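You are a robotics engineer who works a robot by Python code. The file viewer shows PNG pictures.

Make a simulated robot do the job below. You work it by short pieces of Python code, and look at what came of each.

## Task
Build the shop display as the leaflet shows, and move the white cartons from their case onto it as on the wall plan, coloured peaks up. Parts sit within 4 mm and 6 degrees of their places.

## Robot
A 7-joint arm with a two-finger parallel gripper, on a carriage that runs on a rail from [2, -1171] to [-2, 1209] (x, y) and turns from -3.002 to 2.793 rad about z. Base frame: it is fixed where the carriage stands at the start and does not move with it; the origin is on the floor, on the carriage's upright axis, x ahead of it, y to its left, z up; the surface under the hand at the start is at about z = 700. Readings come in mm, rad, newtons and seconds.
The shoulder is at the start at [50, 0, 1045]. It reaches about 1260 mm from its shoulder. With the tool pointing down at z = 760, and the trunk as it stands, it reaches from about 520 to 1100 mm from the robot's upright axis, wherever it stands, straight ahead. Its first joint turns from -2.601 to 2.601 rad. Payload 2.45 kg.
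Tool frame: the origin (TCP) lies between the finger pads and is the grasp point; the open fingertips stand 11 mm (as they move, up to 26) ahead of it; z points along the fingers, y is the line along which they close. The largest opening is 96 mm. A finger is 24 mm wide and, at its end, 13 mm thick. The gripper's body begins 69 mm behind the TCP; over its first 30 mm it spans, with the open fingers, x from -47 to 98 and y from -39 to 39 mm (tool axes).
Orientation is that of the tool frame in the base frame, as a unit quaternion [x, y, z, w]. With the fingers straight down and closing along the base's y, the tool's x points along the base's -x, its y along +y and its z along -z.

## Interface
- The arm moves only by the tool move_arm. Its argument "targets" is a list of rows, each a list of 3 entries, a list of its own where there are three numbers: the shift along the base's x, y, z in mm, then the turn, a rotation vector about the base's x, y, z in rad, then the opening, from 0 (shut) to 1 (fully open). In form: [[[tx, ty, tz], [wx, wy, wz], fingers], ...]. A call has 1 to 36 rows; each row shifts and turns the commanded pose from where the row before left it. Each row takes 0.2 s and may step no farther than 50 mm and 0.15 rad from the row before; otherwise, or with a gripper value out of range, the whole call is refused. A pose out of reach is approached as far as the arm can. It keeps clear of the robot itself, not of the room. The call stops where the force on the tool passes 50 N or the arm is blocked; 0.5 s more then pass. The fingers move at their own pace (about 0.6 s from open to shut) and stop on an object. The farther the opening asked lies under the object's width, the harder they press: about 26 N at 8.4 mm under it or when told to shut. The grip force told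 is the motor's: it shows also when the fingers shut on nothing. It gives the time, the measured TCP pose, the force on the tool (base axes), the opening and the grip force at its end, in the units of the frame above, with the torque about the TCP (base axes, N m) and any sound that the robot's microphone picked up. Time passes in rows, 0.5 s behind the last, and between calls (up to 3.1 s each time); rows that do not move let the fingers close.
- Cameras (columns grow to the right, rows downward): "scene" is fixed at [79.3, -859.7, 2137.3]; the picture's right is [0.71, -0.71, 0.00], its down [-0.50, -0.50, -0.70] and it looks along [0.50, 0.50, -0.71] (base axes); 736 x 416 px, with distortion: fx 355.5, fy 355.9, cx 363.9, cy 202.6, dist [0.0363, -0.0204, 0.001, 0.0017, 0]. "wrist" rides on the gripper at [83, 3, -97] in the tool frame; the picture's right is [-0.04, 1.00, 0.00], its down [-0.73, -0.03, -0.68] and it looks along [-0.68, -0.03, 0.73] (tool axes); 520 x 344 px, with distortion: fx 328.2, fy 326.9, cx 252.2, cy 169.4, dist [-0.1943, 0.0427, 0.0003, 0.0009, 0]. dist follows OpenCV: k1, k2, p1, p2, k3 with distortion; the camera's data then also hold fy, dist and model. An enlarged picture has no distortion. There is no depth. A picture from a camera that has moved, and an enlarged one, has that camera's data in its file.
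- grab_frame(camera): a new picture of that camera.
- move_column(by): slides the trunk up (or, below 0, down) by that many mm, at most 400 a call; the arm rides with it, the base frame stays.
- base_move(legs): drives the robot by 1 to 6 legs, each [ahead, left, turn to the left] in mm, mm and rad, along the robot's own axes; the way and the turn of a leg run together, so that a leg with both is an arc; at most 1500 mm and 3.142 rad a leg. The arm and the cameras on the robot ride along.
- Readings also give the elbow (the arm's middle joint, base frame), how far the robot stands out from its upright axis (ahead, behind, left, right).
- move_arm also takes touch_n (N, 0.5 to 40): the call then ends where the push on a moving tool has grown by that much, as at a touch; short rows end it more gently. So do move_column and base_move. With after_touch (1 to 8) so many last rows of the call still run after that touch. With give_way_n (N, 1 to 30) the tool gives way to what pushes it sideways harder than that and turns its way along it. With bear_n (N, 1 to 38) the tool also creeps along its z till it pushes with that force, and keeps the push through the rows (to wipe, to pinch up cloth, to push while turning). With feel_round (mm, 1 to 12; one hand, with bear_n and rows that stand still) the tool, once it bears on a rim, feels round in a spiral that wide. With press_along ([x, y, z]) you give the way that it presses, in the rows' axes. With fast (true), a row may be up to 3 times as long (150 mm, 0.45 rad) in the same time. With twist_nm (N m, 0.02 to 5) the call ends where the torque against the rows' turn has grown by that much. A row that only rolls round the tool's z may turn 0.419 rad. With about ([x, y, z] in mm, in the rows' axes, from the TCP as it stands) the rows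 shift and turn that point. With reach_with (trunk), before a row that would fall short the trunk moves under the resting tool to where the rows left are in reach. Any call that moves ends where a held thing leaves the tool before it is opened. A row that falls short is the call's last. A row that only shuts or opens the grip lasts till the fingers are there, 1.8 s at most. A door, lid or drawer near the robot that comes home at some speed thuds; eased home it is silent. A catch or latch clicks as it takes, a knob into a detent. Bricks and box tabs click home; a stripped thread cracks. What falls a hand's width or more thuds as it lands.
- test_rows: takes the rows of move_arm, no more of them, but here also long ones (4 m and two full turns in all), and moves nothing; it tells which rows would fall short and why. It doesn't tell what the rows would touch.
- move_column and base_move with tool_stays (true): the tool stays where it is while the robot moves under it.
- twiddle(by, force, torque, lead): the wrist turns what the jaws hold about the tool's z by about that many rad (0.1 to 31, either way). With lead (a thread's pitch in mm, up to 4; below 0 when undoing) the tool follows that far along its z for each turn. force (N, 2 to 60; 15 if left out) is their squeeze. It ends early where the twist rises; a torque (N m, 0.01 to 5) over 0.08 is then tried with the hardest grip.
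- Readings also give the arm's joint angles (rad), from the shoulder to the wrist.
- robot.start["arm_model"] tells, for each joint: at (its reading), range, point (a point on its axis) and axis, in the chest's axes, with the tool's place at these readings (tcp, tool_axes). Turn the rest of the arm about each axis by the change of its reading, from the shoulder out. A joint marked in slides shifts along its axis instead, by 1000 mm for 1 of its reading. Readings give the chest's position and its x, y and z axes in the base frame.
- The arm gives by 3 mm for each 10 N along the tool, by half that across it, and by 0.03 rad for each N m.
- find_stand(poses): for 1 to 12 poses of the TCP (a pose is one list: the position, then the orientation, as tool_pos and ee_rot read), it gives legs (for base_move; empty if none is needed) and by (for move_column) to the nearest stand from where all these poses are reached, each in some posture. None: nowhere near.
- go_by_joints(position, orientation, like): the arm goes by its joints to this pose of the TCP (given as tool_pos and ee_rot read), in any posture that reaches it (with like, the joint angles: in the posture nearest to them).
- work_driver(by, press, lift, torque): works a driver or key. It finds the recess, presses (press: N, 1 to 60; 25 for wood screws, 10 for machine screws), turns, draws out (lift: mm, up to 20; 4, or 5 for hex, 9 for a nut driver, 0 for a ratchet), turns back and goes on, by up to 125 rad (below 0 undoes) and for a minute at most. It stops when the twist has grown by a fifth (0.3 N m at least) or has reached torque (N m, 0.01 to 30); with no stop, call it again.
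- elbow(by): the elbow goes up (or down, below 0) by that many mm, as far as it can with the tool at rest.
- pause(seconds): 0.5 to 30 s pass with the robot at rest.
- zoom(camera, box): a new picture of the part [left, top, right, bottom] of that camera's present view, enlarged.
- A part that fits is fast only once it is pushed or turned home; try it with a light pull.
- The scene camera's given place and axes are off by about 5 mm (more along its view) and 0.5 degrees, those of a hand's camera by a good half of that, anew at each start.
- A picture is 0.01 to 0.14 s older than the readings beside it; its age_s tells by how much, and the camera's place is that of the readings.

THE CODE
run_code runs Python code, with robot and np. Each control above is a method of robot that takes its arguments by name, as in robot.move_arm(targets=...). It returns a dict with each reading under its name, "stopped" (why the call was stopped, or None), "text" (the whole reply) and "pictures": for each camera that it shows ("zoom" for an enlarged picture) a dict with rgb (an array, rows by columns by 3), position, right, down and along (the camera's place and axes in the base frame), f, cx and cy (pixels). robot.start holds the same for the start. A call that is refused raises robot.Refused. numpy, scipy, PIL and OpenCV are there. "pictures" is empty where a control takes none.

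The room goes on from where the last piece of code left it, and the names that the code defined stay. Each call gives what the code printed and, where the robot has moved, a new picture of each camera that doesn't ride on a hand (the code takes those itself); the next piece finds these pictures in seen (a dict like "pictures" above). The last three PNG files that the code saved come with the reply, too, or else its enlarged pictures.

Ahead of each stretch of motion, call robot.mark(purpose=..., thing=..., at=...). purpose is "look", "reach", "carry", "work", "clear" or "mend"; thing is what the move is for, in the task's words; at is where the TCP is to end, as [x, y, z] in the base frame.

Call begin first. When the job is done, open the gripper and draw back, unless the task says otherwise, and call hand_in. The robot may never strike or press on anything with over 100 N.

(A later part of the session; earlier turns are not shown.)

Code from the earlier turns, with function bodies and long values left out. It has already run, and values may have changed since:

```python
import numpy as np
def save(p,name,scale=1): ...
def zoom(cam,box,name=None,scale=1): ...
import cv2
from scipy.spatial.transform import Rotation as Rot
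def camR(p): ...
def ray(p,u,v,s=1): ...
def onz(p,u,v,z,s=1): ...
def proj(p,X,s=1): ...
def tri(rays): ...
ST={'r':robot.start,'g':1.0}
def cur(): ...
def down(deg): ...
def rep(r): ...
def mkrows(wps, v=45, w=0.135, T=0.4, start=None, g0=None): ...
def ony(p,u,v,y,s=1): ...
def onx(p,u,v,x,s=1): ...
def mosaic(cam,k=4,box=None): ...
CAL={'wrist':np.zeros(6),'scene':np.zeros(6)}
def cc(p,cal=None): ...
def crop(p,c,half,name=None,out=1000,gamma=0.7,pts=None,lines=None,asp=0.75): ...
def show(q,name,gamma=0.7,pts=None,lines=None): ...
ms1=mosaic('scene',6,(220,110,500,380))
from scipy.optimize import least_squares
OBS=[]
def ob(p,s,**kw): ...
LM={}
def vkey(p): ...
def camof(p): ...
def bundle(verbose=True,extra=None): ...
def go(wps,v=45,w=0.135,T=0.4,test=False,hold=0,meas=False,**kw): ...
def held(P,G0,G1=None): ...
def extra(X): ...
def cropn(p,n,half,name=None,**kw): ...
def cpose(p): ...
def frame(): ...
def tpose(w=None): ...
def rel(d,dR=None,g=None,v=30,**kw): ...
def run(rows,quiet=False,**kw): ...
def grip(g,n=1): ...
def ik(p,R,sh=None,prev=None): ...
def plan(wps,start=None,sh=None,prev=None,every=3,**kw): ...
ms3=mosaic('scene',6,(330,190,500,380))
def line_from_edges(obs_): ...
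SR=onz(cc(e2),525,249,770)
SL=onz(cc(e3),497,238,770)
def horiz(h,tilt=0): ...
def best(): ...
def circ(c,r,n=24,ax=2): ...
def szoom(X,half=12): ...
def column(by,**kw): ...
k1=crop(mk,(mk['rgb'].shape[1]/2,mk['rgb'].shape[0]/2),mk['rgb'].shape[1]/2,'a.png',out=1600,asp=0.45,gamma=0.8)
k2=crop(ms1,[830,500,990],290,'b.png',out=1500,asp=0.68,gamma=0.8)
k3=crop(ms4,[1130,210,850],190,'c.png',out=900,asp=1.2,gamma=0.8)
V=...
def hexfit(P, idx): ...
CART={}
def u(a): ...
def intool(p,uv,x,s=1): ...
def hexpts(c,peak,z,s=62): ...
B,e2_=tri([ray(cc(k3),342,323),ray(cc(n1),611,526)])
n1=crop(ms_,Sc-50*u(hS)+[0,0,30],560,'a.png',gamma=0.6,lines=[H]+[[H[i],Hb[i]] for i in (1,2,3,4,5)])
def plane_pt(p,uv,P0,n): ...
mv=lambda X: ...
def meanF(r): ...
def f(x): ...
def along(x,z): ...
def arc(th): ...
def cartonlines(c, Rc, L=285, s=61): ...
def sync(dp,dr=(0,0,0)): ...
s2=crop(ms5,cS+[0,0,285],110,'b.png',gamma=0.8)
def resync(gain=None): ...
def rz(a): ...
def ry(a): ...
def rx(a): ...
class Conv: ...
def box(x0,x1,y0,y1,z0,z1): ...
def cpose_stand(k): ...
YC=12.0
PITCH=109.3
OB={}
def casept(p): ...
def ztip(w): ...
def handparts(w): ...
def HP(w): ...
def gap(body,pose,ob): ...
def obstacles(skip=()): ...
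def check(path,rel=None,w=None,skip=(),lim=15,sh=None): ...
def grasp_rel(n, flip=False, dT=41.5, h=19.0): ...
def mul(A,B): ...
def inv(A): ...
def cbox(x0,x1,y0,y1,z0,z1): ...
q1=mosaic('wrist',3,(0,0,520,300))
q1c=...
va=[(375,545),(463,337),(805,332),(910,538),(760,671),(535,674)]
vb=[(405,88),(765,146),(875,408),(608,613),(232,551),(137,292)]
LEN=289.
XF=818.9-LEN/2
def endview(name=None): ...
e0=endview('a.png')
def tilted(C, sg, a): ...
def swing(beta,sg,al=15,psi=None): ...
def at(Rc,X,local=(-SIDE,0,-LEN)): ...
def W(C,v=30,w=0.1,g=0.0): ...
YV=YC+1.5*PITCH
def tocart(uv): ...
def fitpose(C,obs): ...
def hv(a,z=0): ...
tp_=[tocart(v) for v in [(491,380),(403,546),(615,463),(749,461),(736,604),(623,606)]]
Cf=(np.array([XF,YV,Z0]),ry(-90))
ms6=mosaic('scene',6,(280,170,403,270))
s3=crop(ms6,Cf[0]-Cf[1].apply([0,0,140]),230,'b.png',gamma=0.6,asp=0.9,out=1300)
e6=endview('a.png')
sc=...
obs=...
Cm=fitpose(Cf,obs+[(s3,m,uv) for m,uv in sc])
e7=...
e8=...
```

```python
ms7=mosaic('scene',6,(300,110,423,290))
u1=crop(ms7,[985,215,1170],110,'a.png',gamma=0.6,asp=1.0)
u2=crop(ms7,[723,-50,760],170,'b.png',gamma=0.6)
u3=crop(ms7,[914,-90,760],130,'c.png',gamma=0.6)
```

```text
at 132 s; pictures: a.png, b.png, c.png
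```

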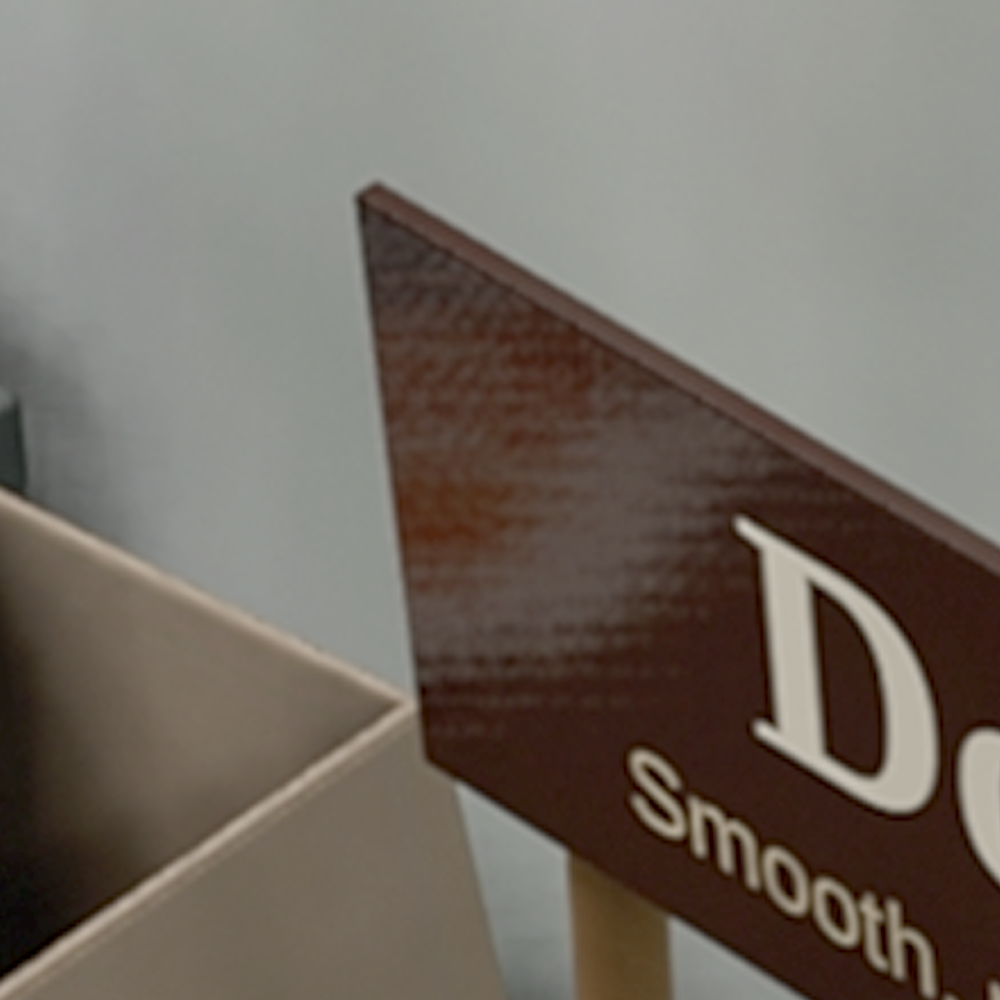

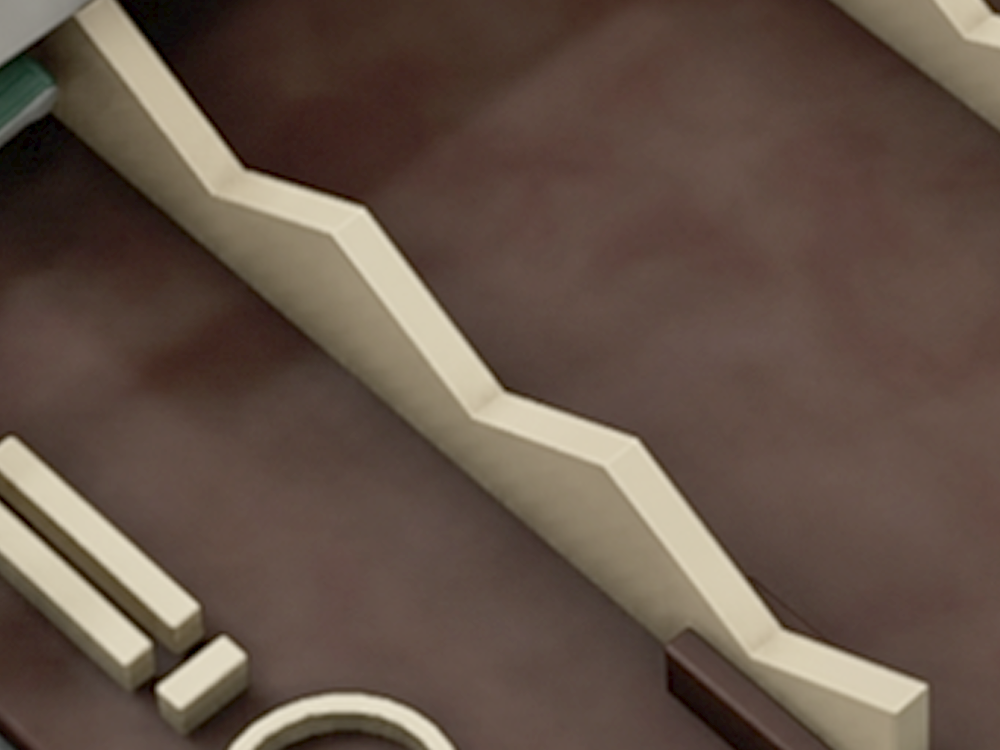

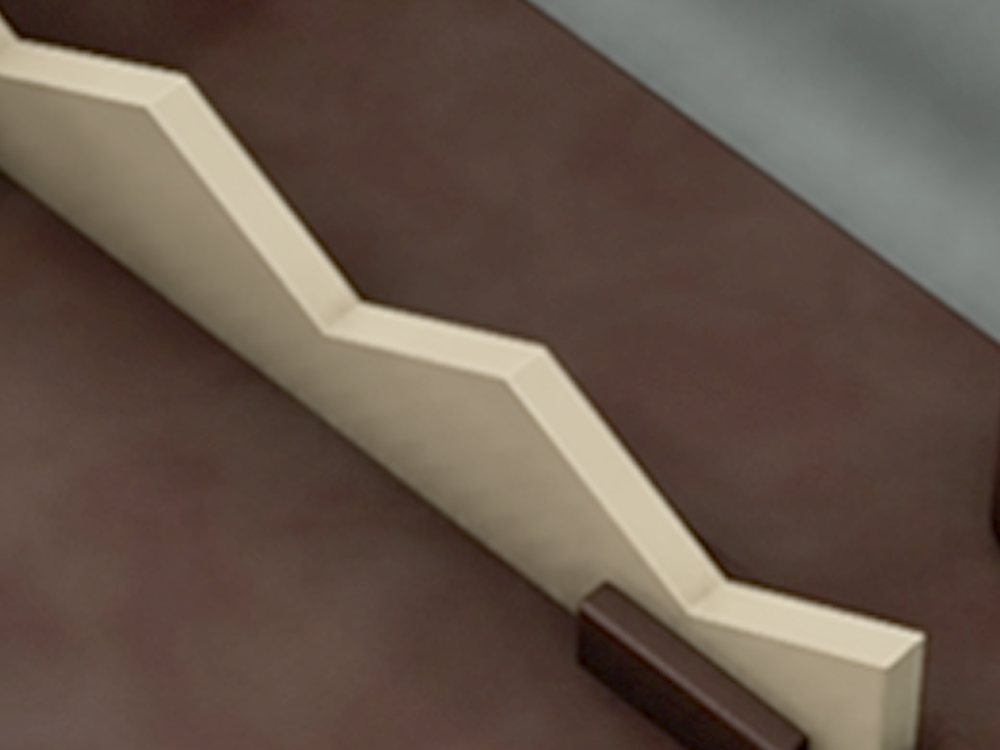

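```python
ob(u1,1,HDt=(355,196),HDb=(426,762)); ob(e8,1,HDt=(90,577),HDb=(500,511))
ob(s3,1,RFp3f=(526,919),S1v0=(247,687),S1v240=(402,1003)); ob(e7,1,RFp3f=(117,519)); ob(e6,1,S1v0=(250,574),S1v240=(730,351))
for i,(a_,b_) in enumerate(zip(va,vb)): ob(q1c,1,**{'S2v%d'%i:a_}); ob(s2,1,**{'S2v%d'%i:b_})
ob(q1c,1,RFp0f=(1112,134),RFp0b=(1108,110),RFv0f=(962,170),RFv0b=(958,148),RFp1f=(865,252),RFp1b=(861,230)); ob(u2,1,RFp0f=(897,714),RFp0b=(929,686),RFv0f=(749,656),RFv0b=(780,628),RFp1f=(607,467),RFp1b=(638,437))
ob(k3,1,S0a=(507,349),S0b=(342,323)); ob(n1,1,S0a=(420,531),S0b=(611,526))
Wk=dict(R1=[(1205,492),(1126,474),(1141,417),None,(1318,406),(1299,460)],M1=[(1264,554),(1197,537),(1215,492),(1306,461),(1378,480),(1352,529)],L1=[(1156,614),(1097,600),(1104,562),(1183,540),(1249,555),(1233,594)])
for k in ('M1',):
    for i,(a_,b_) in enumerate(zip(V[k],Wk[k])):
        if a_ and b_: ob(k2,1,**{'K%sv%d'%(k,i):a_}); ob(k1,1,**{'K%sv%d'%(k,i):b_})
def bundle(verbose=True,extra=None):
    names=sorted({o[0] for o in OBS}); names=[n for n in names if len({vkey(o[1]) for o in OBS if o[0]==n})>=2]
    O=[o for o in OBS if o[0] in names]
    views=sorted({vkey(o[1]) for o in O if camof(o[1])=='wrist'})
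    X0=np.array([tri([ray(cc(o[1]),o[2],o[3],o[4]) for o in O if o[0]==n])[0] for n in names])
    Rm=np.array([camR(o[1]) for o in O]); P=np.array([o[1]['position'] for o in O]); D=np.array([camR(o[1]).T@ray(o[1],o[2],o[3],o[4])[1] for o in O]); D=D[:,:2]/D[:,2:]
    isw=np.array([camof(o[1])=='wrist' for o in O]); vi=np.array([views.index(vkey(o[1])) if camof(o[1])=='wrist' else 0 for o in O]); li=np.array([names.index(o[0]) for o in O])
    dist=np.linalg.norm(X0[li]-P,axis=1)
    sig=np.where(isw,np.hypot(0.0008,0.3/dist),0.0004); nv=len(views)
    def res(x):
        cw,cs=x[:6],x[6:12]; V=x[12:12+6*nv].reshape(-1,6); X=x[12+6*nv:].reshape(-1,3)
        c=np.where(isw[:,None],cw+V[vi],cs)
        Y=np.einsum('nij,ni->nj',Rm,X[li]-P)-c[:,:3]; Y=Rot.from_rotvec(c[:,3:]*1e-3).inv().apply(Y)
        e=(Y[:,:2]/Y[:,2:]-D)/sig[:,None]
        out=[e.ravel(),cw/[3,3,3,4,4,4],cs/[5,5,8,7,7,7],(V/[.7,.7,.7,2,2,2]).ravel()]
        if extra: out.append(extra(dict(zip(names,X))))
        return np.concatenate(out)
    uu_=np.array([1,1,1,1e3,1e3,1e3])
    s=least_squares(res,np.r_[CAL['wrist']*uu_,CAL['scene']*uu_,np.zeros(6*nv),X0.ravel()],loss='soft_l1',f_scale=2,x_scale='jac')
    CAL['wrist']=s.x[:6]/uu_; CAL['scene']=s.x[6:12]/uu_
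    LM.update(dict(zip(names,s.x[12+6*nv:].reshape(-1,3))))
    cov=np.linalg.pinv(s.jac.T@s.jac); sd=np.sqrt(np.diag(cov))
    e=s.fun[:2*len(O)].reshape(-1,2)
    print('wrist',s.x[:6],'+-',sd[:6]);print('scene',s.x[6:12],'+-',sd[6:12]); print('rms',np.sqrt((e**2).mean()),'bad',[(o[0],camof(o[1]),np.round(ee,1)) for o,ee in zip(O,e) if np.abs(ee).max()>2.5])
    print('views',s.x[12:12+6*nv].reshape(-1,6))
    for n,sdd in zip(names,sd[12+6*nv:].reshape(-1,3)):
        if any(n.startswith(v) for v in verbose): print(n,LM[n],sdd)
def extra2(X):
    zr_=np.array([X[k][2] for k in X if k.startswith('RFp')]); xr=np.array([X[k][0] for k in X if k.startswith('RF') and k.endswith('f')]); zs_=np.array([X[k][2] for k in X if k.startswith('S2v')])
    return np.r_[extra(X),(zr_-zr_.mean())/0.4,(xr-xr.mean())/0.7,(zs_-zs_.mean())/0.4,(X['S0a'][2]+10-zs_.mean())/0.7,(X['S0b'][2]+10-zs_.mean())/0.7]
CAL_old={k:v.copy() for k,v in CAL.items()}
bundle(['HD','RF','S0','S1','S2','K','BRe_m','BLe_m','FLe_m','BRf_pm','BRb_mm','FLf_pm','FLb_mm','cBR','sock'],extra2)
```

```text
wrist [ 1.83  1.91 -6.46 -2.49 -2.92 -2.53] +- [0.69 0.76 1.03 1.46 2.01 1.89]
scene [-2.23  3.73 -1.05 -1.86 -6.99 -3.49] +- [3.02 3.08 3.54 1.67 1.83 1.63]
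rms 0.5672009620923819 bad []
views [[ 0.47  0.02  0.    0.34  0.58  0.29]
 [ 0.19 -0.33 -0.23 -0.56 -0.76  1.39]
 [-0.05  0.   -0.35 -1.04  0.12  0.81]
 [ 0.07  0.08  0.45  1.14  0.53 -1.88]
 [-0.05  1.18  0.14 -2.45 -0.12 -0.07]
 [-0.04  0.01 -0.11  1.19 -0.65 -0.22]
 [-0.47 -0.58 -0.13  0.31 -0.25 -0.29]
 [-0.01 -0.05 -0.01  0.18 -0.16 -0.74]]
BLe_mm [898.39 232.13 735.16] [0.93 1.08 1.18]
BLe_mp [898.37 241.56 735.29] [0.98 1.28 1.19]
BRb_mm [ 921.08 -187.6   734.87] [0.77 0.75 1.16]
BRe_mm [ 898.6  -216.65  735.  ] [0.74 0.73 1.15]
BRe_mp [ 898.6  -207.62  735.02] [0.73 0.72 1.15]
BRf_pm [ 907.46 -187.81  735.55] [0.74 0.73 1.16]
FLb_mm [730.17 152.9  734.88] [0.84 0.93 1.16]
FLe_mm [708.48 231.25 735.18] [0.94 1.1  1.18]
FLe_mp [707.86 240.29 735.53] [0.96 1.14 1.19]
FLf_pm [716.73 152.53 735.11] [0.84 0.93 1.15]
HDb [ 977.39  232.89 1114.73] [1.21 1.34 1.64]
HDt [ 970.64  232.81 1233.21] [1.3  1.54 1.86]
KM1v0 [631.59 536.59 996.27] [1.56 2.6  2.13]
KM1v1 [687.1  515.67 993.51] [1.55 2.53 2.11]
KM1v2 [694.35 451.61 995.25] [1.44 2.25 2.01]
KM1v3 [645.88 415.4  995.01] [1.36 2.09 1.95]
KM1v4 [588.66 439.15 995.03] [1.4  2.21 2.01]
KM1v5 [581.18 500.68 996.66] [1.49 2.46 2.09]
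RFp0b [ 729.99 -206.13  774.45] [0.71 0.74 0.91]
RFp0f [ 718.39 -206.43  774.37] [0.69 0.75 0.91]
RFp1b [730.07 -97.83 774.72] [0.72 0.75 0.93]
RFp1f [718.13 -96.55 774.39] [0.7  0.77 0.92]
RFp3f [718.02 121.66 774.66] [0.82 0.87 0.82]
RFv0b [ 729.99 -152.38  744.37] [0.73 0.75 1.2 ]
RFv0f [ 718.09 -151.84  743.42] [0.69 0.75 1.17]
S0a [1107.38  157.87  991.38] [1.39 0.97 1.16]
S0b [1074.74  210.87  991.73] [1.25 1.09 1.14]
S1v0 [671.87 176.42 868.38] [0.81 0.95 1.23]
S1v240 [671.9  122.61 774.76] [0.97 1.15 0.86]
S2v0 [ 837.68   33.37 1002.48] [0.82 0.84 1.04]
S2v1 [ 871.89  -18.84 1002.32] [0.79 0.73 1.05]
S2v2 [ 842.55  -73.37 1002.33] [0.73 0.62 1.03]
S2v3 [ 780.11  -74.9  1002.48] [0.84 0.64 1.01]
S2v4 [ 747.03  -24.06 1002.51] [0.84 0.7  1.  ]
S2v5 [ 775.55   30.99 1002.29] [0.84 0.81 1.01]
cBR [1030.8  -231.84  713.11] [1.31 0.97 1.77]
sockL [997.07 199.   780.  ] [4.75 4.41 6.46]
sockR [ 999.91 -177.48  777.56] [1.27 0.9  1.79]
at 132 s; pictures: none, as the robot has not moved
```

```python
Z0=806.0; Cf=(np.array([XF,YV,Z0]),ry(-90))
for m,uv in sc:
    X=Cf[0]+Cf[1].apply(m); print(X,ony(cc(s3),*uv,X[1]),onz(cc(s3),*uv,X[2]))
SR=onz(cc(e2_) if False else cc(ms3),*proj(dict(cc(ms3,CAL_old)),SR)[0],775); SL=onz(cc(ms1),*proj(cc(ms1,CAL_old),SL)[0],775); print(SR,SL)
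ms7=mosaic('scene',6,(300,110,430,260))
v1=crop(ms7,[1001,202,960],330,'a.png',gamma=0.7,asp=1.3,out=800,lines=[[SL,SL+[0,0,380]]])
v2=crop(ms7,[1001,-178,990],330,'b.png',gamma=0.7,asp=1.3,out=800,lines=[[SR,SR+[0,0,380]]])
v3=crop(ms7,[985,-200,1170],110,'c.png',gamma=0.6,asp=1.0,lines=[[SR+[0,0,200],SR+[0,0,380]],[[982,-207.5,1115],[982,-207.5,1234],[988,-207.5,1234],[988,-207.5,1115],[982,-207.5,1115]]])
```

```text
[674.4  175.95 867.8 ] [671.77 175.95 868.87] [672.27 176.82 867.8 ]
[674.4  229.47 836.9 ] [671.57 229.47 835.56] [670.95 228.35 836.9 ]
[674.4  122.43 775.1 ] [671.81 122.43 774.98] [671.76 122.34 775.1 ]
[674.4  229.47 775.1 ] [672.15 229.47 776.56] [672.79 230.64 775.1 ]
[963.4  175.95 867.8 ] [961.47 175.95 869.24] [962.48 177.13 867.8 ]
[963.4  229.47 836.9 ] [962.18 229.47 839.39] [963.88 231.57 836.9 ]
[963.4  122.43 836.9 ] [962.09 122.43 838.35] [963.08 123.53 836.9 ]
[963.4  122.43 775.1 ] [962.2  122.43 776.07] [962.84 123.13 775.1 ]
[1001.62 -178.41  775.  ] [1001.98  203.14  775.  ]
at 132 s; pictures: a.png, b.png, c.png
```

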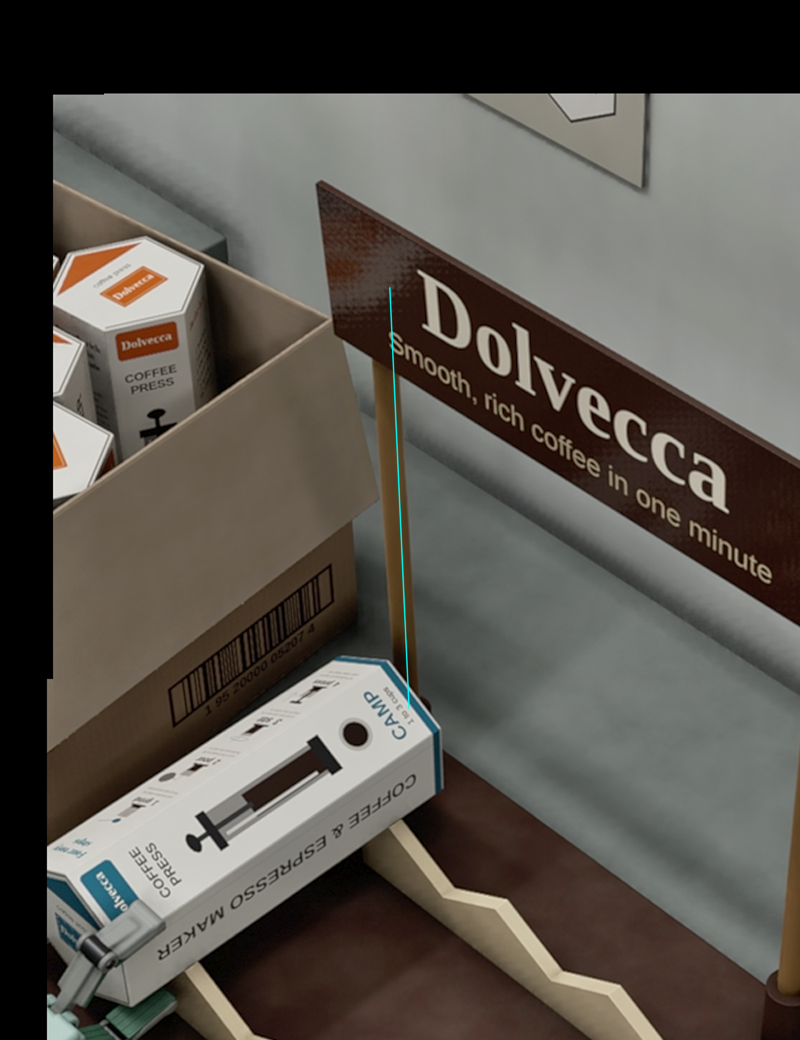

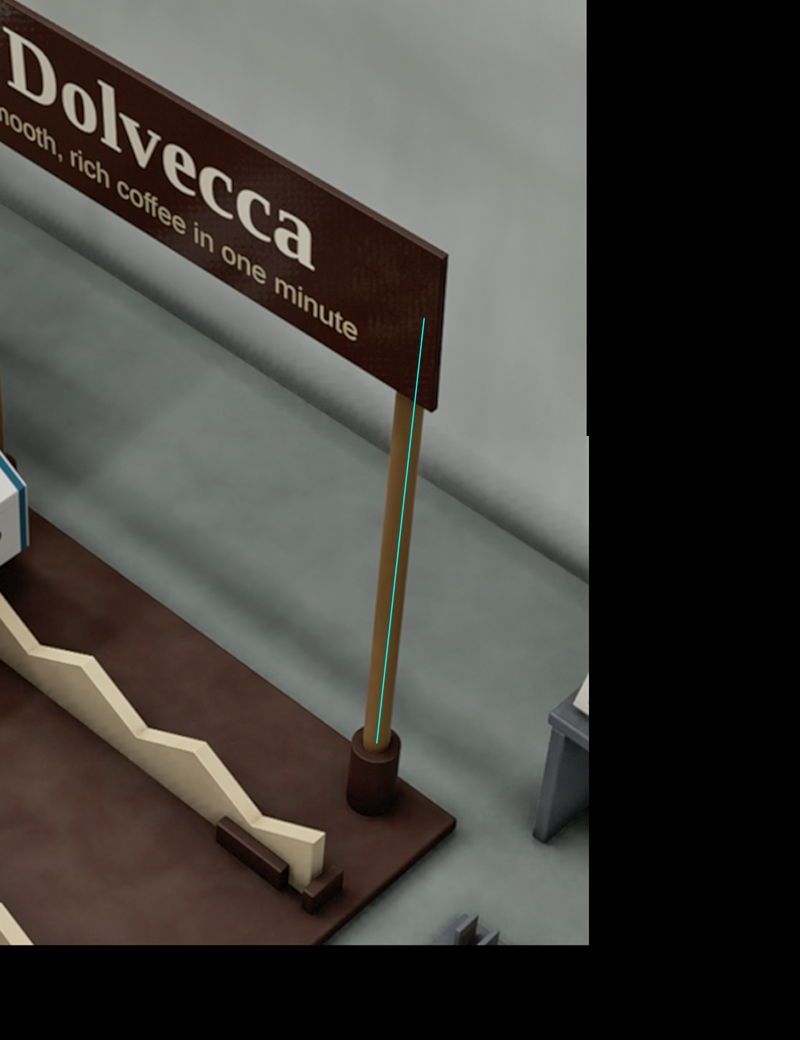

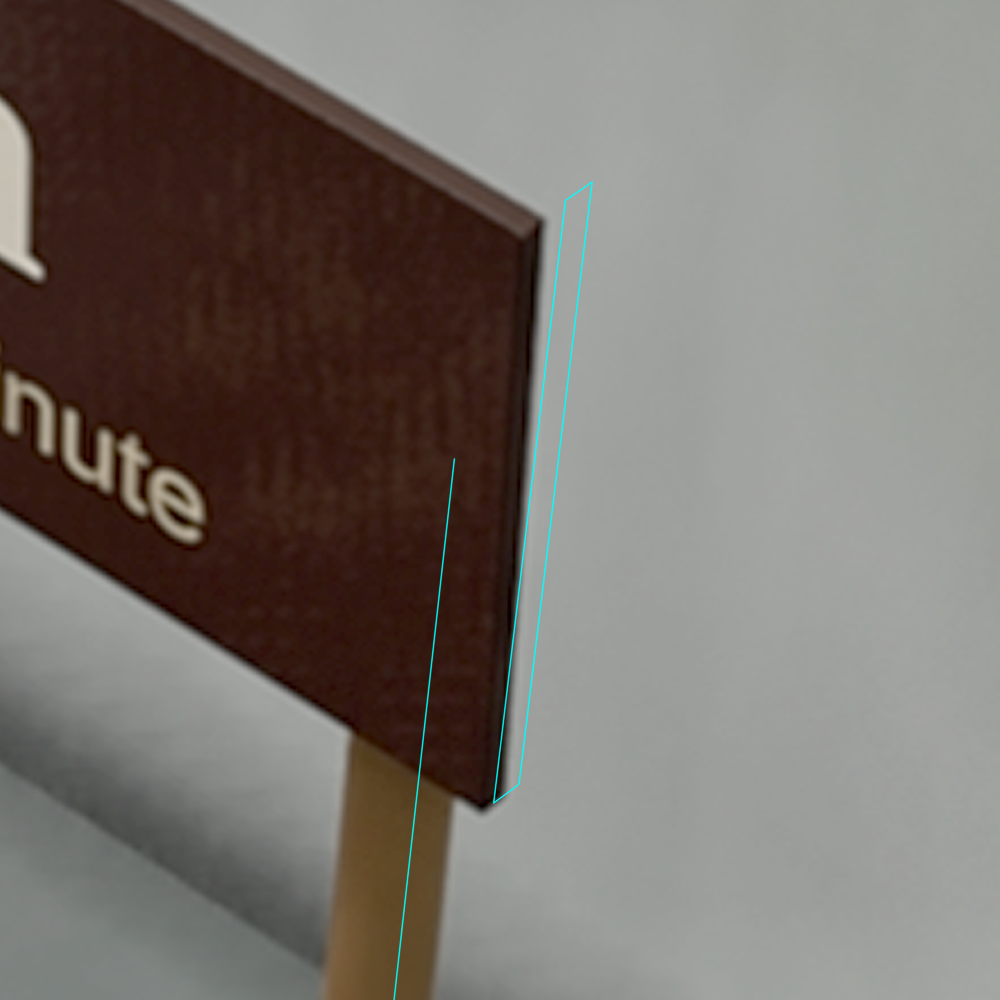

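```python
from scipy.ndimage import map_coordinates
LEN=290.; XC=819.1; XF=XC-LEN/2; SIDE=62.; APO=SIDE*np.sqrt(3)/2; Z0=805.8; ZV=743.5; DZ=94.3
HEXV=np.array([SIDE*u(60*i)+[0,0,z] for i in range(6) for z in(0,-LEN)]); HEX=Conv(HEXV)
OB={k:Conv(v.V+[0,0,5]) for k,v in OB.items()}; OB['header']=Conv(box(969,1016,-209,234,1114,1235))
for k in V:
    idx=[i for i in range(6) if V[k][i]]; P=[onz(cc(k2),*V[k][i],995.5) for i in idx]
    x,e=hexfit(P,idx); CART[k].update(c=x[:2],top=995.5)
CART['S']['pose']=(np.array([671.8,YV,Z0]),ry(-90))
print({k:(np.round(c['c'],1),round(c['peak'],1)) for k,c in CART.items()})
PR=dict(tx=27.0,ty=45.8,ta=54.0,r0=-22.7,r1=5.0,ry=23.5,ap=51.4)
def model_edges(PR):
    E=[]
    T=[(PR['tx'],-PR['ty']),(PR['ta'],0),(PR['tx'],PR['ty'])]; Rr=[(PR['r0'],-PR['ry']),(PR['r1'],-PR['ry']),(PR['r1'],PR['ry']),(PR['r0'],PR['ry'])]
    Hh=[tuple((PR['ap']/np.cos(np.pi/6)*u(60*i))[:2]) for i in range(6)]
    for poly,kind in((T,0),(Rr,0),(Hh,1)):
        for i in range(len(poly)):
            a,b=np.array(poly[i]),np.array(poly[(i+1)%len(poly)]); d=(b-a)/np.linalg.norm(b-a); n=np.array([d[1],-d[0]])
            for s in np.linspace(0.15,0.85,10): E.append((np.r_[a+(b-a)*s,0],np.r_[n,0],kind))
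    return np.array([e[0] for e in E]),np.array([e[1] for e in E]),np.array([e[2] for e in E])
def facefit(p,C,col,dof='all',ranges=(8,4,1.6,1.2),verbose=True,PR_=None,ret=False):
    q=cc(p); im=cv2.GaussianBlur(p['rgb'].astype(np.float32),(0,0),0.8); sm=im.sum(2)+20
    ch=((im[...,2]-im[...,0]) if col=='b' else (im[...,0]-im[...,2]))/sm; lum=im.sum(2)
    Mp,Mn,Mk=model_edges(PR_ or PR); h,w=lum.shape
    for rg in ranges:
        ts=np.arange(-rg-1.0,rg+1.01,0.1); pts=[]; 
        for i,(m,n,k) in enumerate(zip(Mp,Mn,Mk)):
            if k==1 and rg>2: continue
            uv=proj(q,C[0]+C[1].apply(m+np.outer(ts,n)))
            if uv.min()<2 or uv[:,0].max()>w-3 or uv[:,1].max()>h-3: continue
            c=map_coordinates(ch,uv[:,::-1].T,order=1); l=map_coordinates(lum,uv[:,::-1].T,order=1)
            if l.min()<3: continue
            if k==0:
                best_=None
                for j in range(8,len(ts)-9):
                    ci,co=c[j-8:j-3].mean(),c[j+4:j+9].mean()
                    if ci>0.10 and abs(co)<0.06 and l[j+4:j+9].mean()>1.15*l[j-8:j-3].mean():
                        mid=(l[j-8:j-3].mean()+l[j+4:j+9].mean())/2
                        if l[j]<=mid<l[j+1] and (best_ is None or (ts[j]>best_[0] if rg<3 else abs(ts[j])<abs(best_[0]))): best_=(ts[j],j+(mid-l[j])/(l[j+1]-l[j]))
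                if best_ is None: continue
                jj=best_[1]
            else:
                j=10+int(np.argmin(l[10:-10])); side=min(l[j-10],l[j+10]) if j+10<len(l) else 0
                if not(l[j]<0.8*side) or abs(c[j-10])>0.06: continue
                wgt=np.clip(side-l[j-8:j+9],0,None); jj=j-8+(wgt*np.arange(17)).sum()/wgt.sum()
            pts.append((i,[np.interp(jj,np.arange(len(ts)),uv[:,a]) for a in(0,1)]))
        if len(pts)<12: print('facefit: too few',len(pts),rg); return C
        I=np.array([a for a,_ in pts]); RY=[ray(q,*b) for _,b in pts]; O=RY[0][0]; D=np.array([r_[1] for r_ in RY])
        def P(x):
            if dof=='all': return (C[0]+x[:3],C[1]*Rot.from_rotvec(x[3:6]*0.02))
            if dof=='up': return (C[0]+x[:3],C[1]*Rot.from_rotvec([0,0,x[3]*0.02]))
            if dof=='flat': return (C[0]+C[1].apply([x[0],x[1],0]),C[1]*Rot.from_rotvec([0,0,x[2]*0.02]))
            if dof=='x': return (C[0]+[x[0],0,0],C[1])
        def f(x):
            c=P(x); o=c[1].inv().apply(O-c[0]); d=c[1].inv().apply(D); X=o+d*(-o[2]/d[:,2:]); return np.r_[((X-Mp[I])*Mn[I]).sum(1),x*0.01]
        s=least_squares(f,np.zeros(dict(all=6,up=4,flat=3,x=1)[dof]),loss='cauchy',f_scale=max(0.15,rg/8)); C=P(s.x)
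    e=s.fun[:len(I)]
    if verbose: print('facefit n',len(I),'hex',int(Mk[I].sum()),'med err %.2f'%np.median(np.abs(e)))
    return (C,I,e) if ret else C
def facelines(C):
    T=np.array([(PR['tx'],-PR['ty'],0),(PR['ta'],0,0),(PR['tx'],PR['ty'],0),(PR['tx'],-PR['ty'],0)]); Rr=np.array([(PR['r0'],-PR['ry'],0),(PR['r1'],-PR['ry'],0),(PR['r1'],PR['ry'],0),(PR['r0'],PR['ry'],0),(PR['r0'],-PR['ry'],0)])
    return [C[0]+C[1].apply(T),C[0]+C[1].apply(Rr)]+cartonlines(*C,L=LEN,s=SIDE)
Ct=(np.array([809.1,-21,1002.4]),rz(62.3))
Cq,I,e=facefit(q1,Ct,'b','flat',ret=True); print(Cq[0],Cq[1].as_rotvec(degrees=True))
print([ (k,round(float(np.median(e[I//10==k])),2),int((I//10==k).sum())) for k in range(13) if (I//10==k).any()])
for nm,e_,Cg in(('e6',e6,CART['S']['pose']),):
    Cq=facefit(e_,Cg,'b'); print(Cq[0],(Cq[1]*Cg[1].inv()).as_rotvec(degrees=True)); show(e_,'a.png',0.7,lines=facelines(Cq))
```

```text
{'L1': (array([689. , 574.8]), np.float64(155.7)), 'L2': (array([816.3, 591.2]), np.float64(-143.7)), 'L3': (array([941.2, 606.3]), np.float64(-83.8)), 'M1': (array([638. , 476.3]), np.float64(-83.4)), 'M2': (array([763. , 490.5]), np.float64(-24.1)), 'M3': (array([888.5, 505.5]), np.float64(35.8)), 'M4': (array([1015.1,  521.6]), np.float64(96.4)), 'R1': (array([710.9, 391.3]), np.float64(96.3)), 'R2': (array([837.3, 406. ]), np.float64(156.4)), 'S': (array([809.6, -21.8]), 62.3)}
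facefit n 120 hex 50 med err 0.26
[ 807.74  -20.94 1002.4 ] [ 0.    0.   62.36]
[(0, 0.79, 10), (1, 1.32, 10), (2, -0.52, 10), (3, 0.25, 10), (4, 0.03, 10), (5, 0.46, 10), (6, 0.25, 10), (7, 0.3, 10), (9, 0.4, 10), (10, 0.17, 10), (11, -0.02, 10), (12, -0.0, 10)]
facefit n 105 hex 38 med err 0.13
[670.31 174.28 806.2 ] [ 0.85 -1.05 -1.05]
at 132 s; pictures: a.png
```

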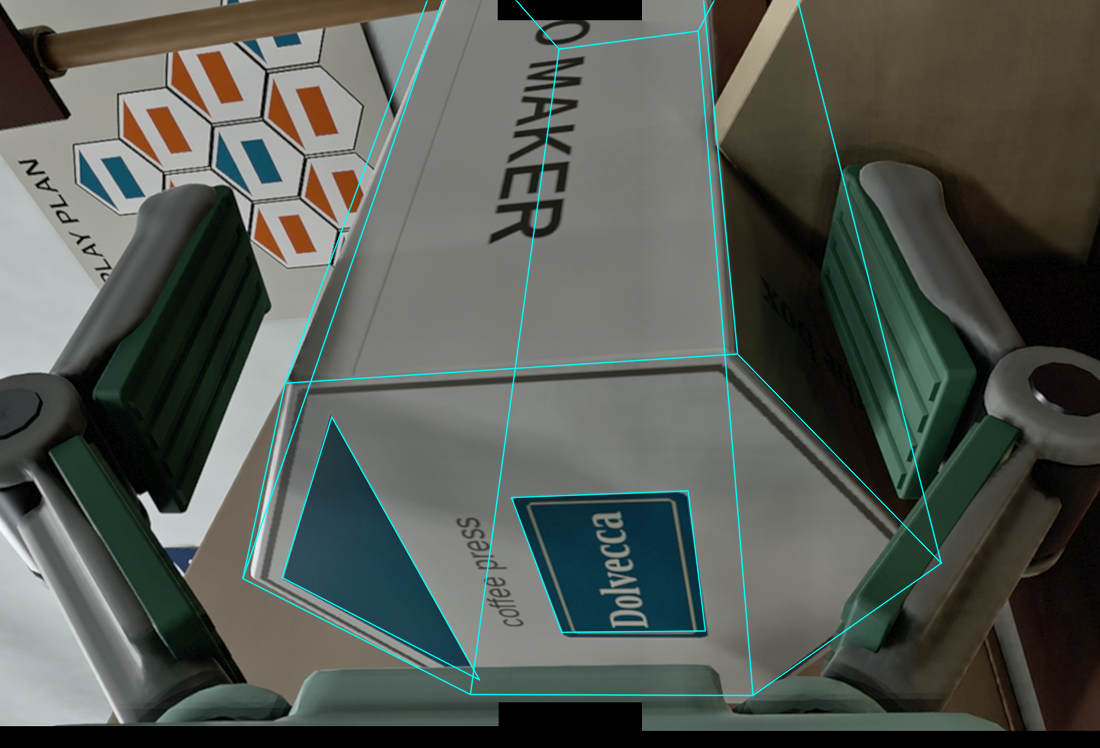

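```python
PR=dict(tx=26.6,ty0=-46.0,ty1=47.0,ta=55.0,tay=0.0,r0=-23.0,r1=5.0,ry0=-23.5,ry1=24.0,ap=51.6)
def polys(PR):
    return [(PR['tx'],PR['ty0']),(PR['ta'],PR['tay']),(PR['tx'],PR['ty1'])],[(PR['r0'],PR['ry0']),(PR['r1'],PR['ry0']),(PR['r1'],PR['ry1']),(PR['r0'],PR['ry1'])]
def model_edges(PR):
    E=[]; T,Rr=polys(PR)
    Hh=[tuple((PR['ap']/np.cos(np.pi/6)*u(60*i))[:2]) for i in range(6)]
    for poly,kind in((T,0),(Rr,0),(Hh,1)):
        for i in range(len(poly)):
            a,b=np.array(poly[i]),np.array(poly[(i+1)%len(poly)]); d=(b-a)/np.linalg.norm(b-a); n=np.array([d[1],-d[0]])
            for s in np.linspace(0.15,0.85,10): E.append((np.r_[a+(b-a)*s,0],np.r_[n,0],kind))
    return np.array([e[0] for e in E]),np.array([e[1] for e in E]),np.array([e[2] for e in E])
def facelines(C):
    return [C[0]+C[1].apply(np.c_[np.array(P_+P_[:1]),np.zeros(len(P_)+1)]) for P_ in polys(PR)]+cartonlines(*C,L=LEN,s=SIDE)
sets=[(q1,Ct),(e6,CART['S']['pose']),(e0,Ct)]
for it in range(4):
    res=[]; out=[]
    for p_,Cg in sets:
        Cq,I,e=facefit(p_,Cg,'b','all',ret=True,verbose=False); out.append((Cq[0],(Cq[1]*Cg[1].inv()).as_rotvec(degrees=True)))
        Mp,Mn,Mk=model_edges(PR); res.append((I,Mp[I]+Mn[I]*e[:,None],e))
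    I=np.concatenate([r_[0] for r_ in res]); X=np.vstack([r_[1] for r_ in res])
    keys=[k for k in PR if k!='ap']
    def f(x):
        Mp,Mn,Mk=model_edges(dict(PR,**dict(zip(keys,x)))); return ((X-Mp[I])*Mn[I]).sum(1)
    s=least_squares(f,[PR[k] for k in keys],loss='cauchy',f_scale=0.2); PR.update(dict(zip(keys,np.round(s.x,2).tolist())))
    print(PR,[round(float(np.median(np.abs(r_[2]))),2) for r_ in res])
print(out)
Cq=facefit(e6,CART['S']['pose'],'b'); show(e6,'a.png',0.7,lines=facelines(Cq))
```

```text
{'tx': 27.22, 'ty0': -45.98, 'ty1': 48.05, 'ta': 54.83, 'tay': 0.3, 'r0': -23.02, 'r1': 4.9, 'ry0': -23.57, 'ry1': 23.9, 'ap': 51.6} [0.17, 0.26, 0.21]
{'tx': 27.26, 'ty0': -46.56, 'ty1': 47.98, 'ta': 54.92, 'tay': 0.7, 'r0': -23.12, 'r1': 4.86, 'ry0': -23.51, 'ry1': 23.8, 'ap': 51.6} [0.08, 0.19, 0.18]
{'tx': 27.28, 'ty0': -46.84, 'ty1': 49.31, 'ta': 54.8, 'tay': 0.55, 'r0': -23.35, 'r1': 4.82, 'ry0': -23.41, 'ry1': 23.59, 'ap': 51.6} [0.13, 0.13, 0.12]
{'tx': 27.3, 'ty0': -46.77, 'ty1': 49.22, 'ta': 54.9, 'tay': 0.57, 'r0': -23.4, 'r1': 4.81, 'ry0': -23.36, 'ry1': 23.47, 'ap': 51.6} [0.07, 0.08, 0.07]
[(array([ 807.98,  -20.78, 1001.72]), array([ 0.49, -1.81, -0.39])), (array([671.74, 176.64, 807.  ]), array([ 0.63, -1.02, -0.46])), (array([ 806.83,  -19.38, 1002.41]), array([ 0.55, -0.8 , -0.28]))]
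facefit n 107 hex 38 med err 0.07
at 132 s; pictures: a.png
```

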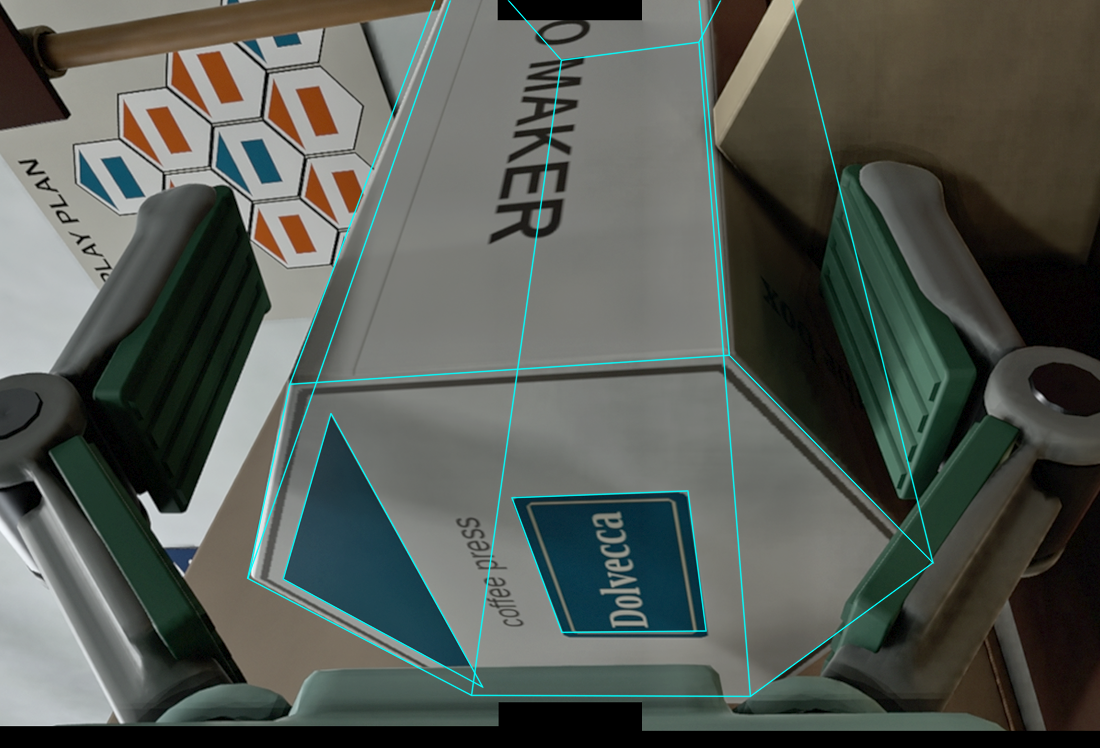

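```python
def tool(psi,beta,yaw): return rz(psi)*ry(-beta)*down(yaw)
p,R=ST['cmd']
wps=[(p+[-48,0,4],None,0.95,30),([630,175,905],tool(-5,55,75),1.0,40),([655,205,1060],tool(0,18,35),1.0),([700,225,1100],down(6.4),1.0)]
Q=plan(wps,every=2); _=check(ST['path']); t=go(wps,test=True)
```

```text
[691. 125. 796.] [ -0.28   0.8  617.44  -2.81  -0.9    1.49]
[664. 125. 799.] [ -0.29   0.77 597.16  -2.8   -0.93   1.48]
[640. 136. 823.] [ -0.35   0.82 543.89  -2.6   -0.76   1.37]
[635. 154. 860.] [ -0.41   0.97 498.86  -2.07  -0.5    0.93]
[631. 171. 898.] [ -0.44   1.15 479.88  -1.16  -0.48   0.1 ]
[636. 182. 940.] [ -0.44   1.33 488.08  -0.64  -0.71  -0.26]
[643. 190. 985.] [ -0.42   1.48 513.31  -0.39  -0.97  -0.33]
[ 650.  199. 1030.] [ -0.39   1.6  549.4   -0.22  -1.22  -0.3 ]
[ 661.  208. 1065.] [ -0.36   1.68 594.23  -0.11  -1.43  -0.18]
[ 681.  216. 1083.] [ -0.35   1.71 645.9   -0.06  -1.59   0.02]
[ 698.  224. 1098.] [ -0.34   1.73 689.19  -0.01  -1.71   0.2 ]
[ 700.  225. 1100.] [ -0.33   1.73 695.3    0.    -1.73   0.22]
rows 21 min [ -0.44   0.77 479.88  -2.81  -1.73  -0.33] max [ -0.28   1.73 695.3    0.    -0.44   1.49] step [ 0.03  0.09 28.52  0.46  0.15  0.42]
close: [(-1.1, 0, ('linkp', 'rings')), (0.5, 0, ('fingm', 'S')), (4.6, 2, ('fingp', 'S')), (7.4, 0, ('fingp', 'fr3')), (7.5, 0, ('fingp', 'rings')), (8.9, 0, ('linkm', 'S')), (9.0, 0, ('linkp', 'S')), (10.9, 0, ('linkp', 'board')), (12.5, 0, ('body', 'rings'))]
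21 rows
every row is in reach
at 132 s; pictures: scene
```

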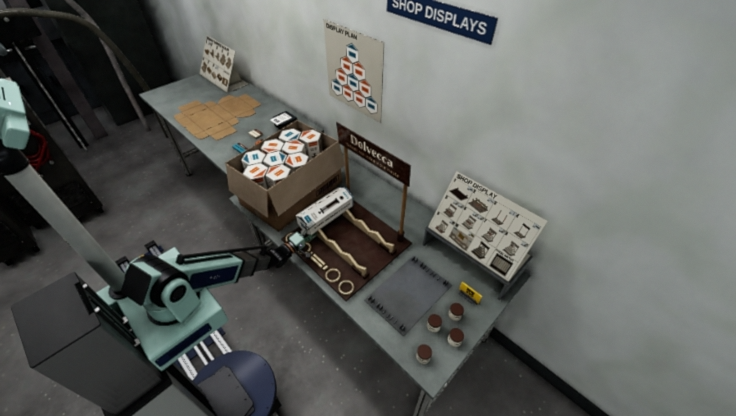

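```python
wps[0]=(p+[-48,0,7],None,0.95,30)
robot.mark(purpose='reach',thing='far orange carton in the case',at=[1055,526,977])
r=go(wps)
def base(left):
    p0,R0=cur(); b0=np.array(ST['r']['robot x, y, heading'])
    r=robot.base_move(legs=[[0,float(left),0]]); ST['r']=r; b1=np.array(r['robot x, y, heading'])
    Rz=Rot.from_euler('z',b1[2]-b0[2]); p,R=ST['cmd']
    ST['cmd']=(Rz.apply(p-np.r_[b0[:2],0])+np.r_[b1[:2],0],Rz*R)
    print(b1,r['chest position'],r['tool_pos'],tpose()[0],ST['cmd'][0],r['stopped'],r['clock']); return r
r=base(270); resync()
mc=mosaic('wrist',3,(0,0,520,300))
w=crop(mc,(mc['rgb'].shape[1]/2,mc['rgb'].shape[0]/2),900,'a.png',out=1400,asp=0.62,gamma=0.8,lines=[cartonlines(*cpose_stand(k),s=SIDE)[0] for k in V]+[[casept([x,y,1003]) for x,y in((-247,-159),(247,-159),(247,159),(-247,159))]])
for k in ('M2','M3','M4','L2','L3','R2'):
    Cq=facefit(mc,cpose_stand(k),CART[k]['col'],'flat'); print(k,Cq[0]-cpose_stand(k)[0],(Cq[1]*cpose_stand(k)[1].inv()).as_rotvec(degrees=True))
```

```text
t 138.0 read [700.4, 223.8, 1099.4] true [ 699.98  222.11 1098.71] err [-0.02 -2.89 -1.29] [-1.74 -3.23 -1.46]
   F [0.5, -0.2, -0.2] T [-0.02, 0.0, -0.01] w 95.1 gf 0.1 q [-0.332, 1.728, 0.115, 0.12, -0.003, -1.726, 0.222] stop: None []
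[ -2.1 274.1   0. ] [-1.0, 274.3, 1206.7] [698.0, 501.6, 1098.2] [ 697.48  500.43 1099.13] [ 698.87  501.31 1100.  ] None 140.2
resync [-1.13 -0.29 -1.33] [-1.99 -1.76 -0.29]
facefit n 117 hex 49 med err 0.70
M2 [ 1.29 -0.95  0.  ] [0.   0.   0.66]
facefit n 78 hex 26 med err 0.10
M3 [ 1.87 -0.95  0.  ] [0.   0.   1.01]
facefit n 61 hex 20 med err 0.11
M4 [ 1.67 -2.77  0.  ] [0.   0.   0.26]
facefit n 63 hex 17 med err 0.26
L2 [ 0.55 -1.2   0.  ] [0.   0.   0.19]
facefit n 72 hex 28 med err 0.14
L3 [ 2.03 -2.16  0.  ] [0.   0.   0.28]
facefit n 53 hex 21 med err 0.16
R2 [ 1.19 -1.75  0.  ] [0.   0.   0.34]
at 140 s; pictures: scene, a.png
```

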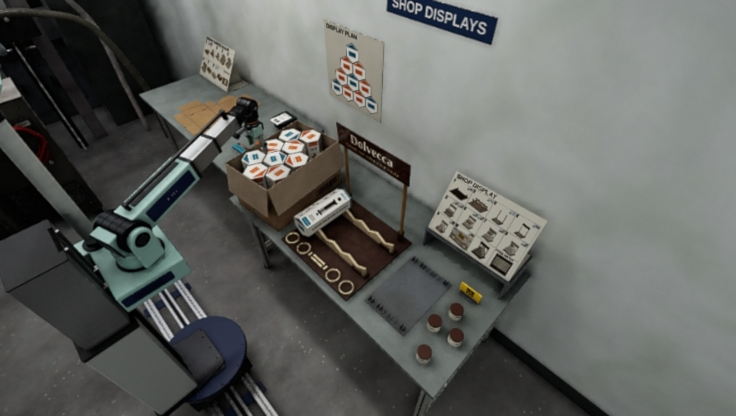

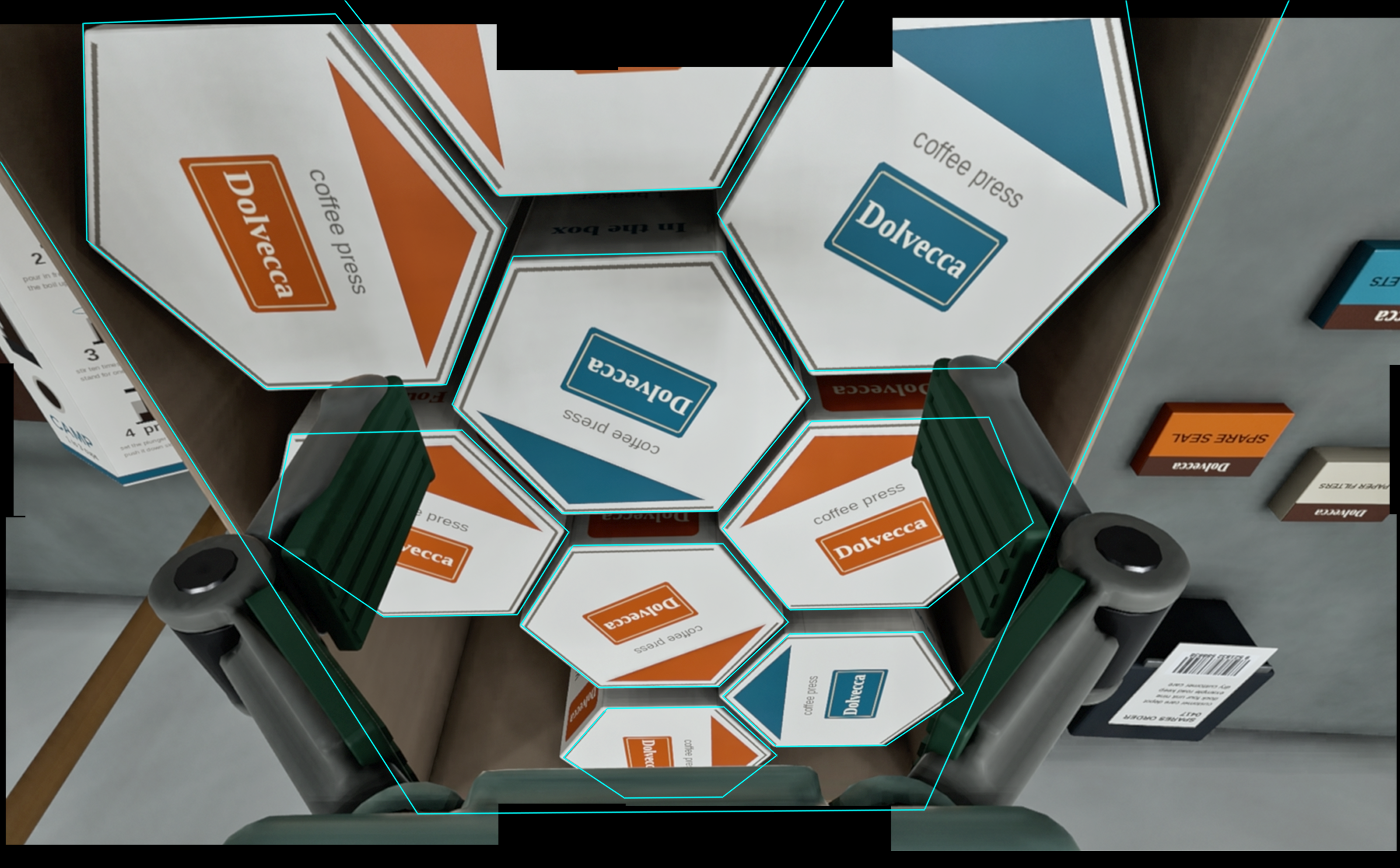

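```python
def pregrasp(k,n,flip,up=45,dT=40.0,h=21.5,via=(),name='a.png'):
    Gk=grasp_rel(n,flip,dT,h); T=mul(cpose_stand(k),Gk)
    wps=list(via)+[(T[0]+[0,0,up+25],T[1],1.0),(T[0]+[0,0,up],None,1.0,25)]
    Q=plan(wps,every=0); res=check(ST['path'],lim=12)
    robot.mark(purpose='reach',thing={'o':'orange','b':'blue'}[CART[k]['col']]+' carton in the case',at=list(map(float,T[0])))
    assert min([v[0] for v in res.values()]+[99])>-1.5
    r=go(wps); resync(0.4)
    return Gk,look_top(k,name)
def look_top(k,name='a.png'):
    m=mosaic('wrist',3,(20,0,500,300)); Cg=cpose_stand(k)
    Cq=facefit(m,Cg,CART[k]['col'],'flat'); Cu=facefit(m,Cq,CART[k]['col'],'up',ranges=(1.6,1.2))
    print(k,'flat',Cq[0]-Cg[0],(Cq[1]*Cg[1].inv()).as_rotvec(degrees=True)[2],'free z',Cu[0]-Cg[0])
    CART[k].update(c=Cq[0][:2],peak=float(Cq[1].as_rotvec(degrees=True)[2]))
    return cropn(m,(0,0),0.8,name,out=1300,asp=0.65,gamma=0.8,lines=facelines(Cq)[:3]+[[casept([x,y,1003]) for x,y in((-247,-159),(247,-159),(247,159),(-247,159),(-247,-159))]])
G,pv=pregrasp('M4',-90,True)
```

```text
rows 11 min [ -0.34   1.6  696.47  -0.    -1.73   0.13] max [  -0.25    1.73 1037.45    0.     -1.6     0.22] step [ 0.01  0.02 43.06  0.    0.02  0.01]
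close: [(-27.4, 8, ('arm', 'flapN')), (5.5, 11, ('fingm', 'wF')), (5.6, 11, ('fingp', 'wF'))]
Traceback (most recent call last):
  File "code86", line 16, in <module>
    G,pv=pregrasp('M4',-90,True)
         ~~~~~~~~^^^^^^^^^^^^^^^
  File "code86", line 7, in pregrasp
    assert min([v[0] for v in res.values()]+[99])>-1.5
           ^^^^^^^^^^^^^^^^^^^^^^^^^^^^^^^^^^^^^^^^^^^
AssertionError
at 140 s; pictures: none, as the robot has not moved
```

```python
def tighten(c):
    D=np.array([[i,j,k] for i in(-1,0,1) for j in(-1,0,1) for k in(-1,0,1) if (i,j,k)!=(0,0,0)],float); D/=np.linalg.norm(D,axis=1)[:,None]
    c.E=np.vstack([c.E,np.c_[D,-(c.V@D.T).max(0)]])
for c in OB.values(): tighten(c)
G,pv=pregrasp('M4',-90,True)
```

```text
rows 11 min [ -0.34   1.6  696.47  -0.    -1.73   0.13] max [  -0.25    1.73 1037.45    0.     -1.6     0.22] step [ 0.01  0.02 43.06  0.    0.02  0.01]
close: [(5.5, 11, ('fingm', 'wF')), (5.6, 11, ('fingp', 'wF'))]
t 143.1 read [1053.8, 525.1, 1021.3] true [1054.34  525.18 1021.17] err [-0.48 -0.86  2.17] [-3.38 -1.92  0.19]
   F [-0.7, -0.6, -0.3] T [0.01, 0.0, 0.0] w 95.1 gf 0.1 q [-0.239, 1.6, 0.286, 0.29, -0.003, -1.599, 0.134] stop: None []
resync [-0.75 -0.9   2.24] [-2.63 -2.02  0.46]
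facefit n 66 hex 17 med err 0.53
facefit n 86 hex 37 med err 0.13
M4 flat [-0.91 -3.29  0.  ] 0.1715782666041647 free z [ 0.41 -2.69 -2.63]
at 143 s; pictures: scene, a.png
```

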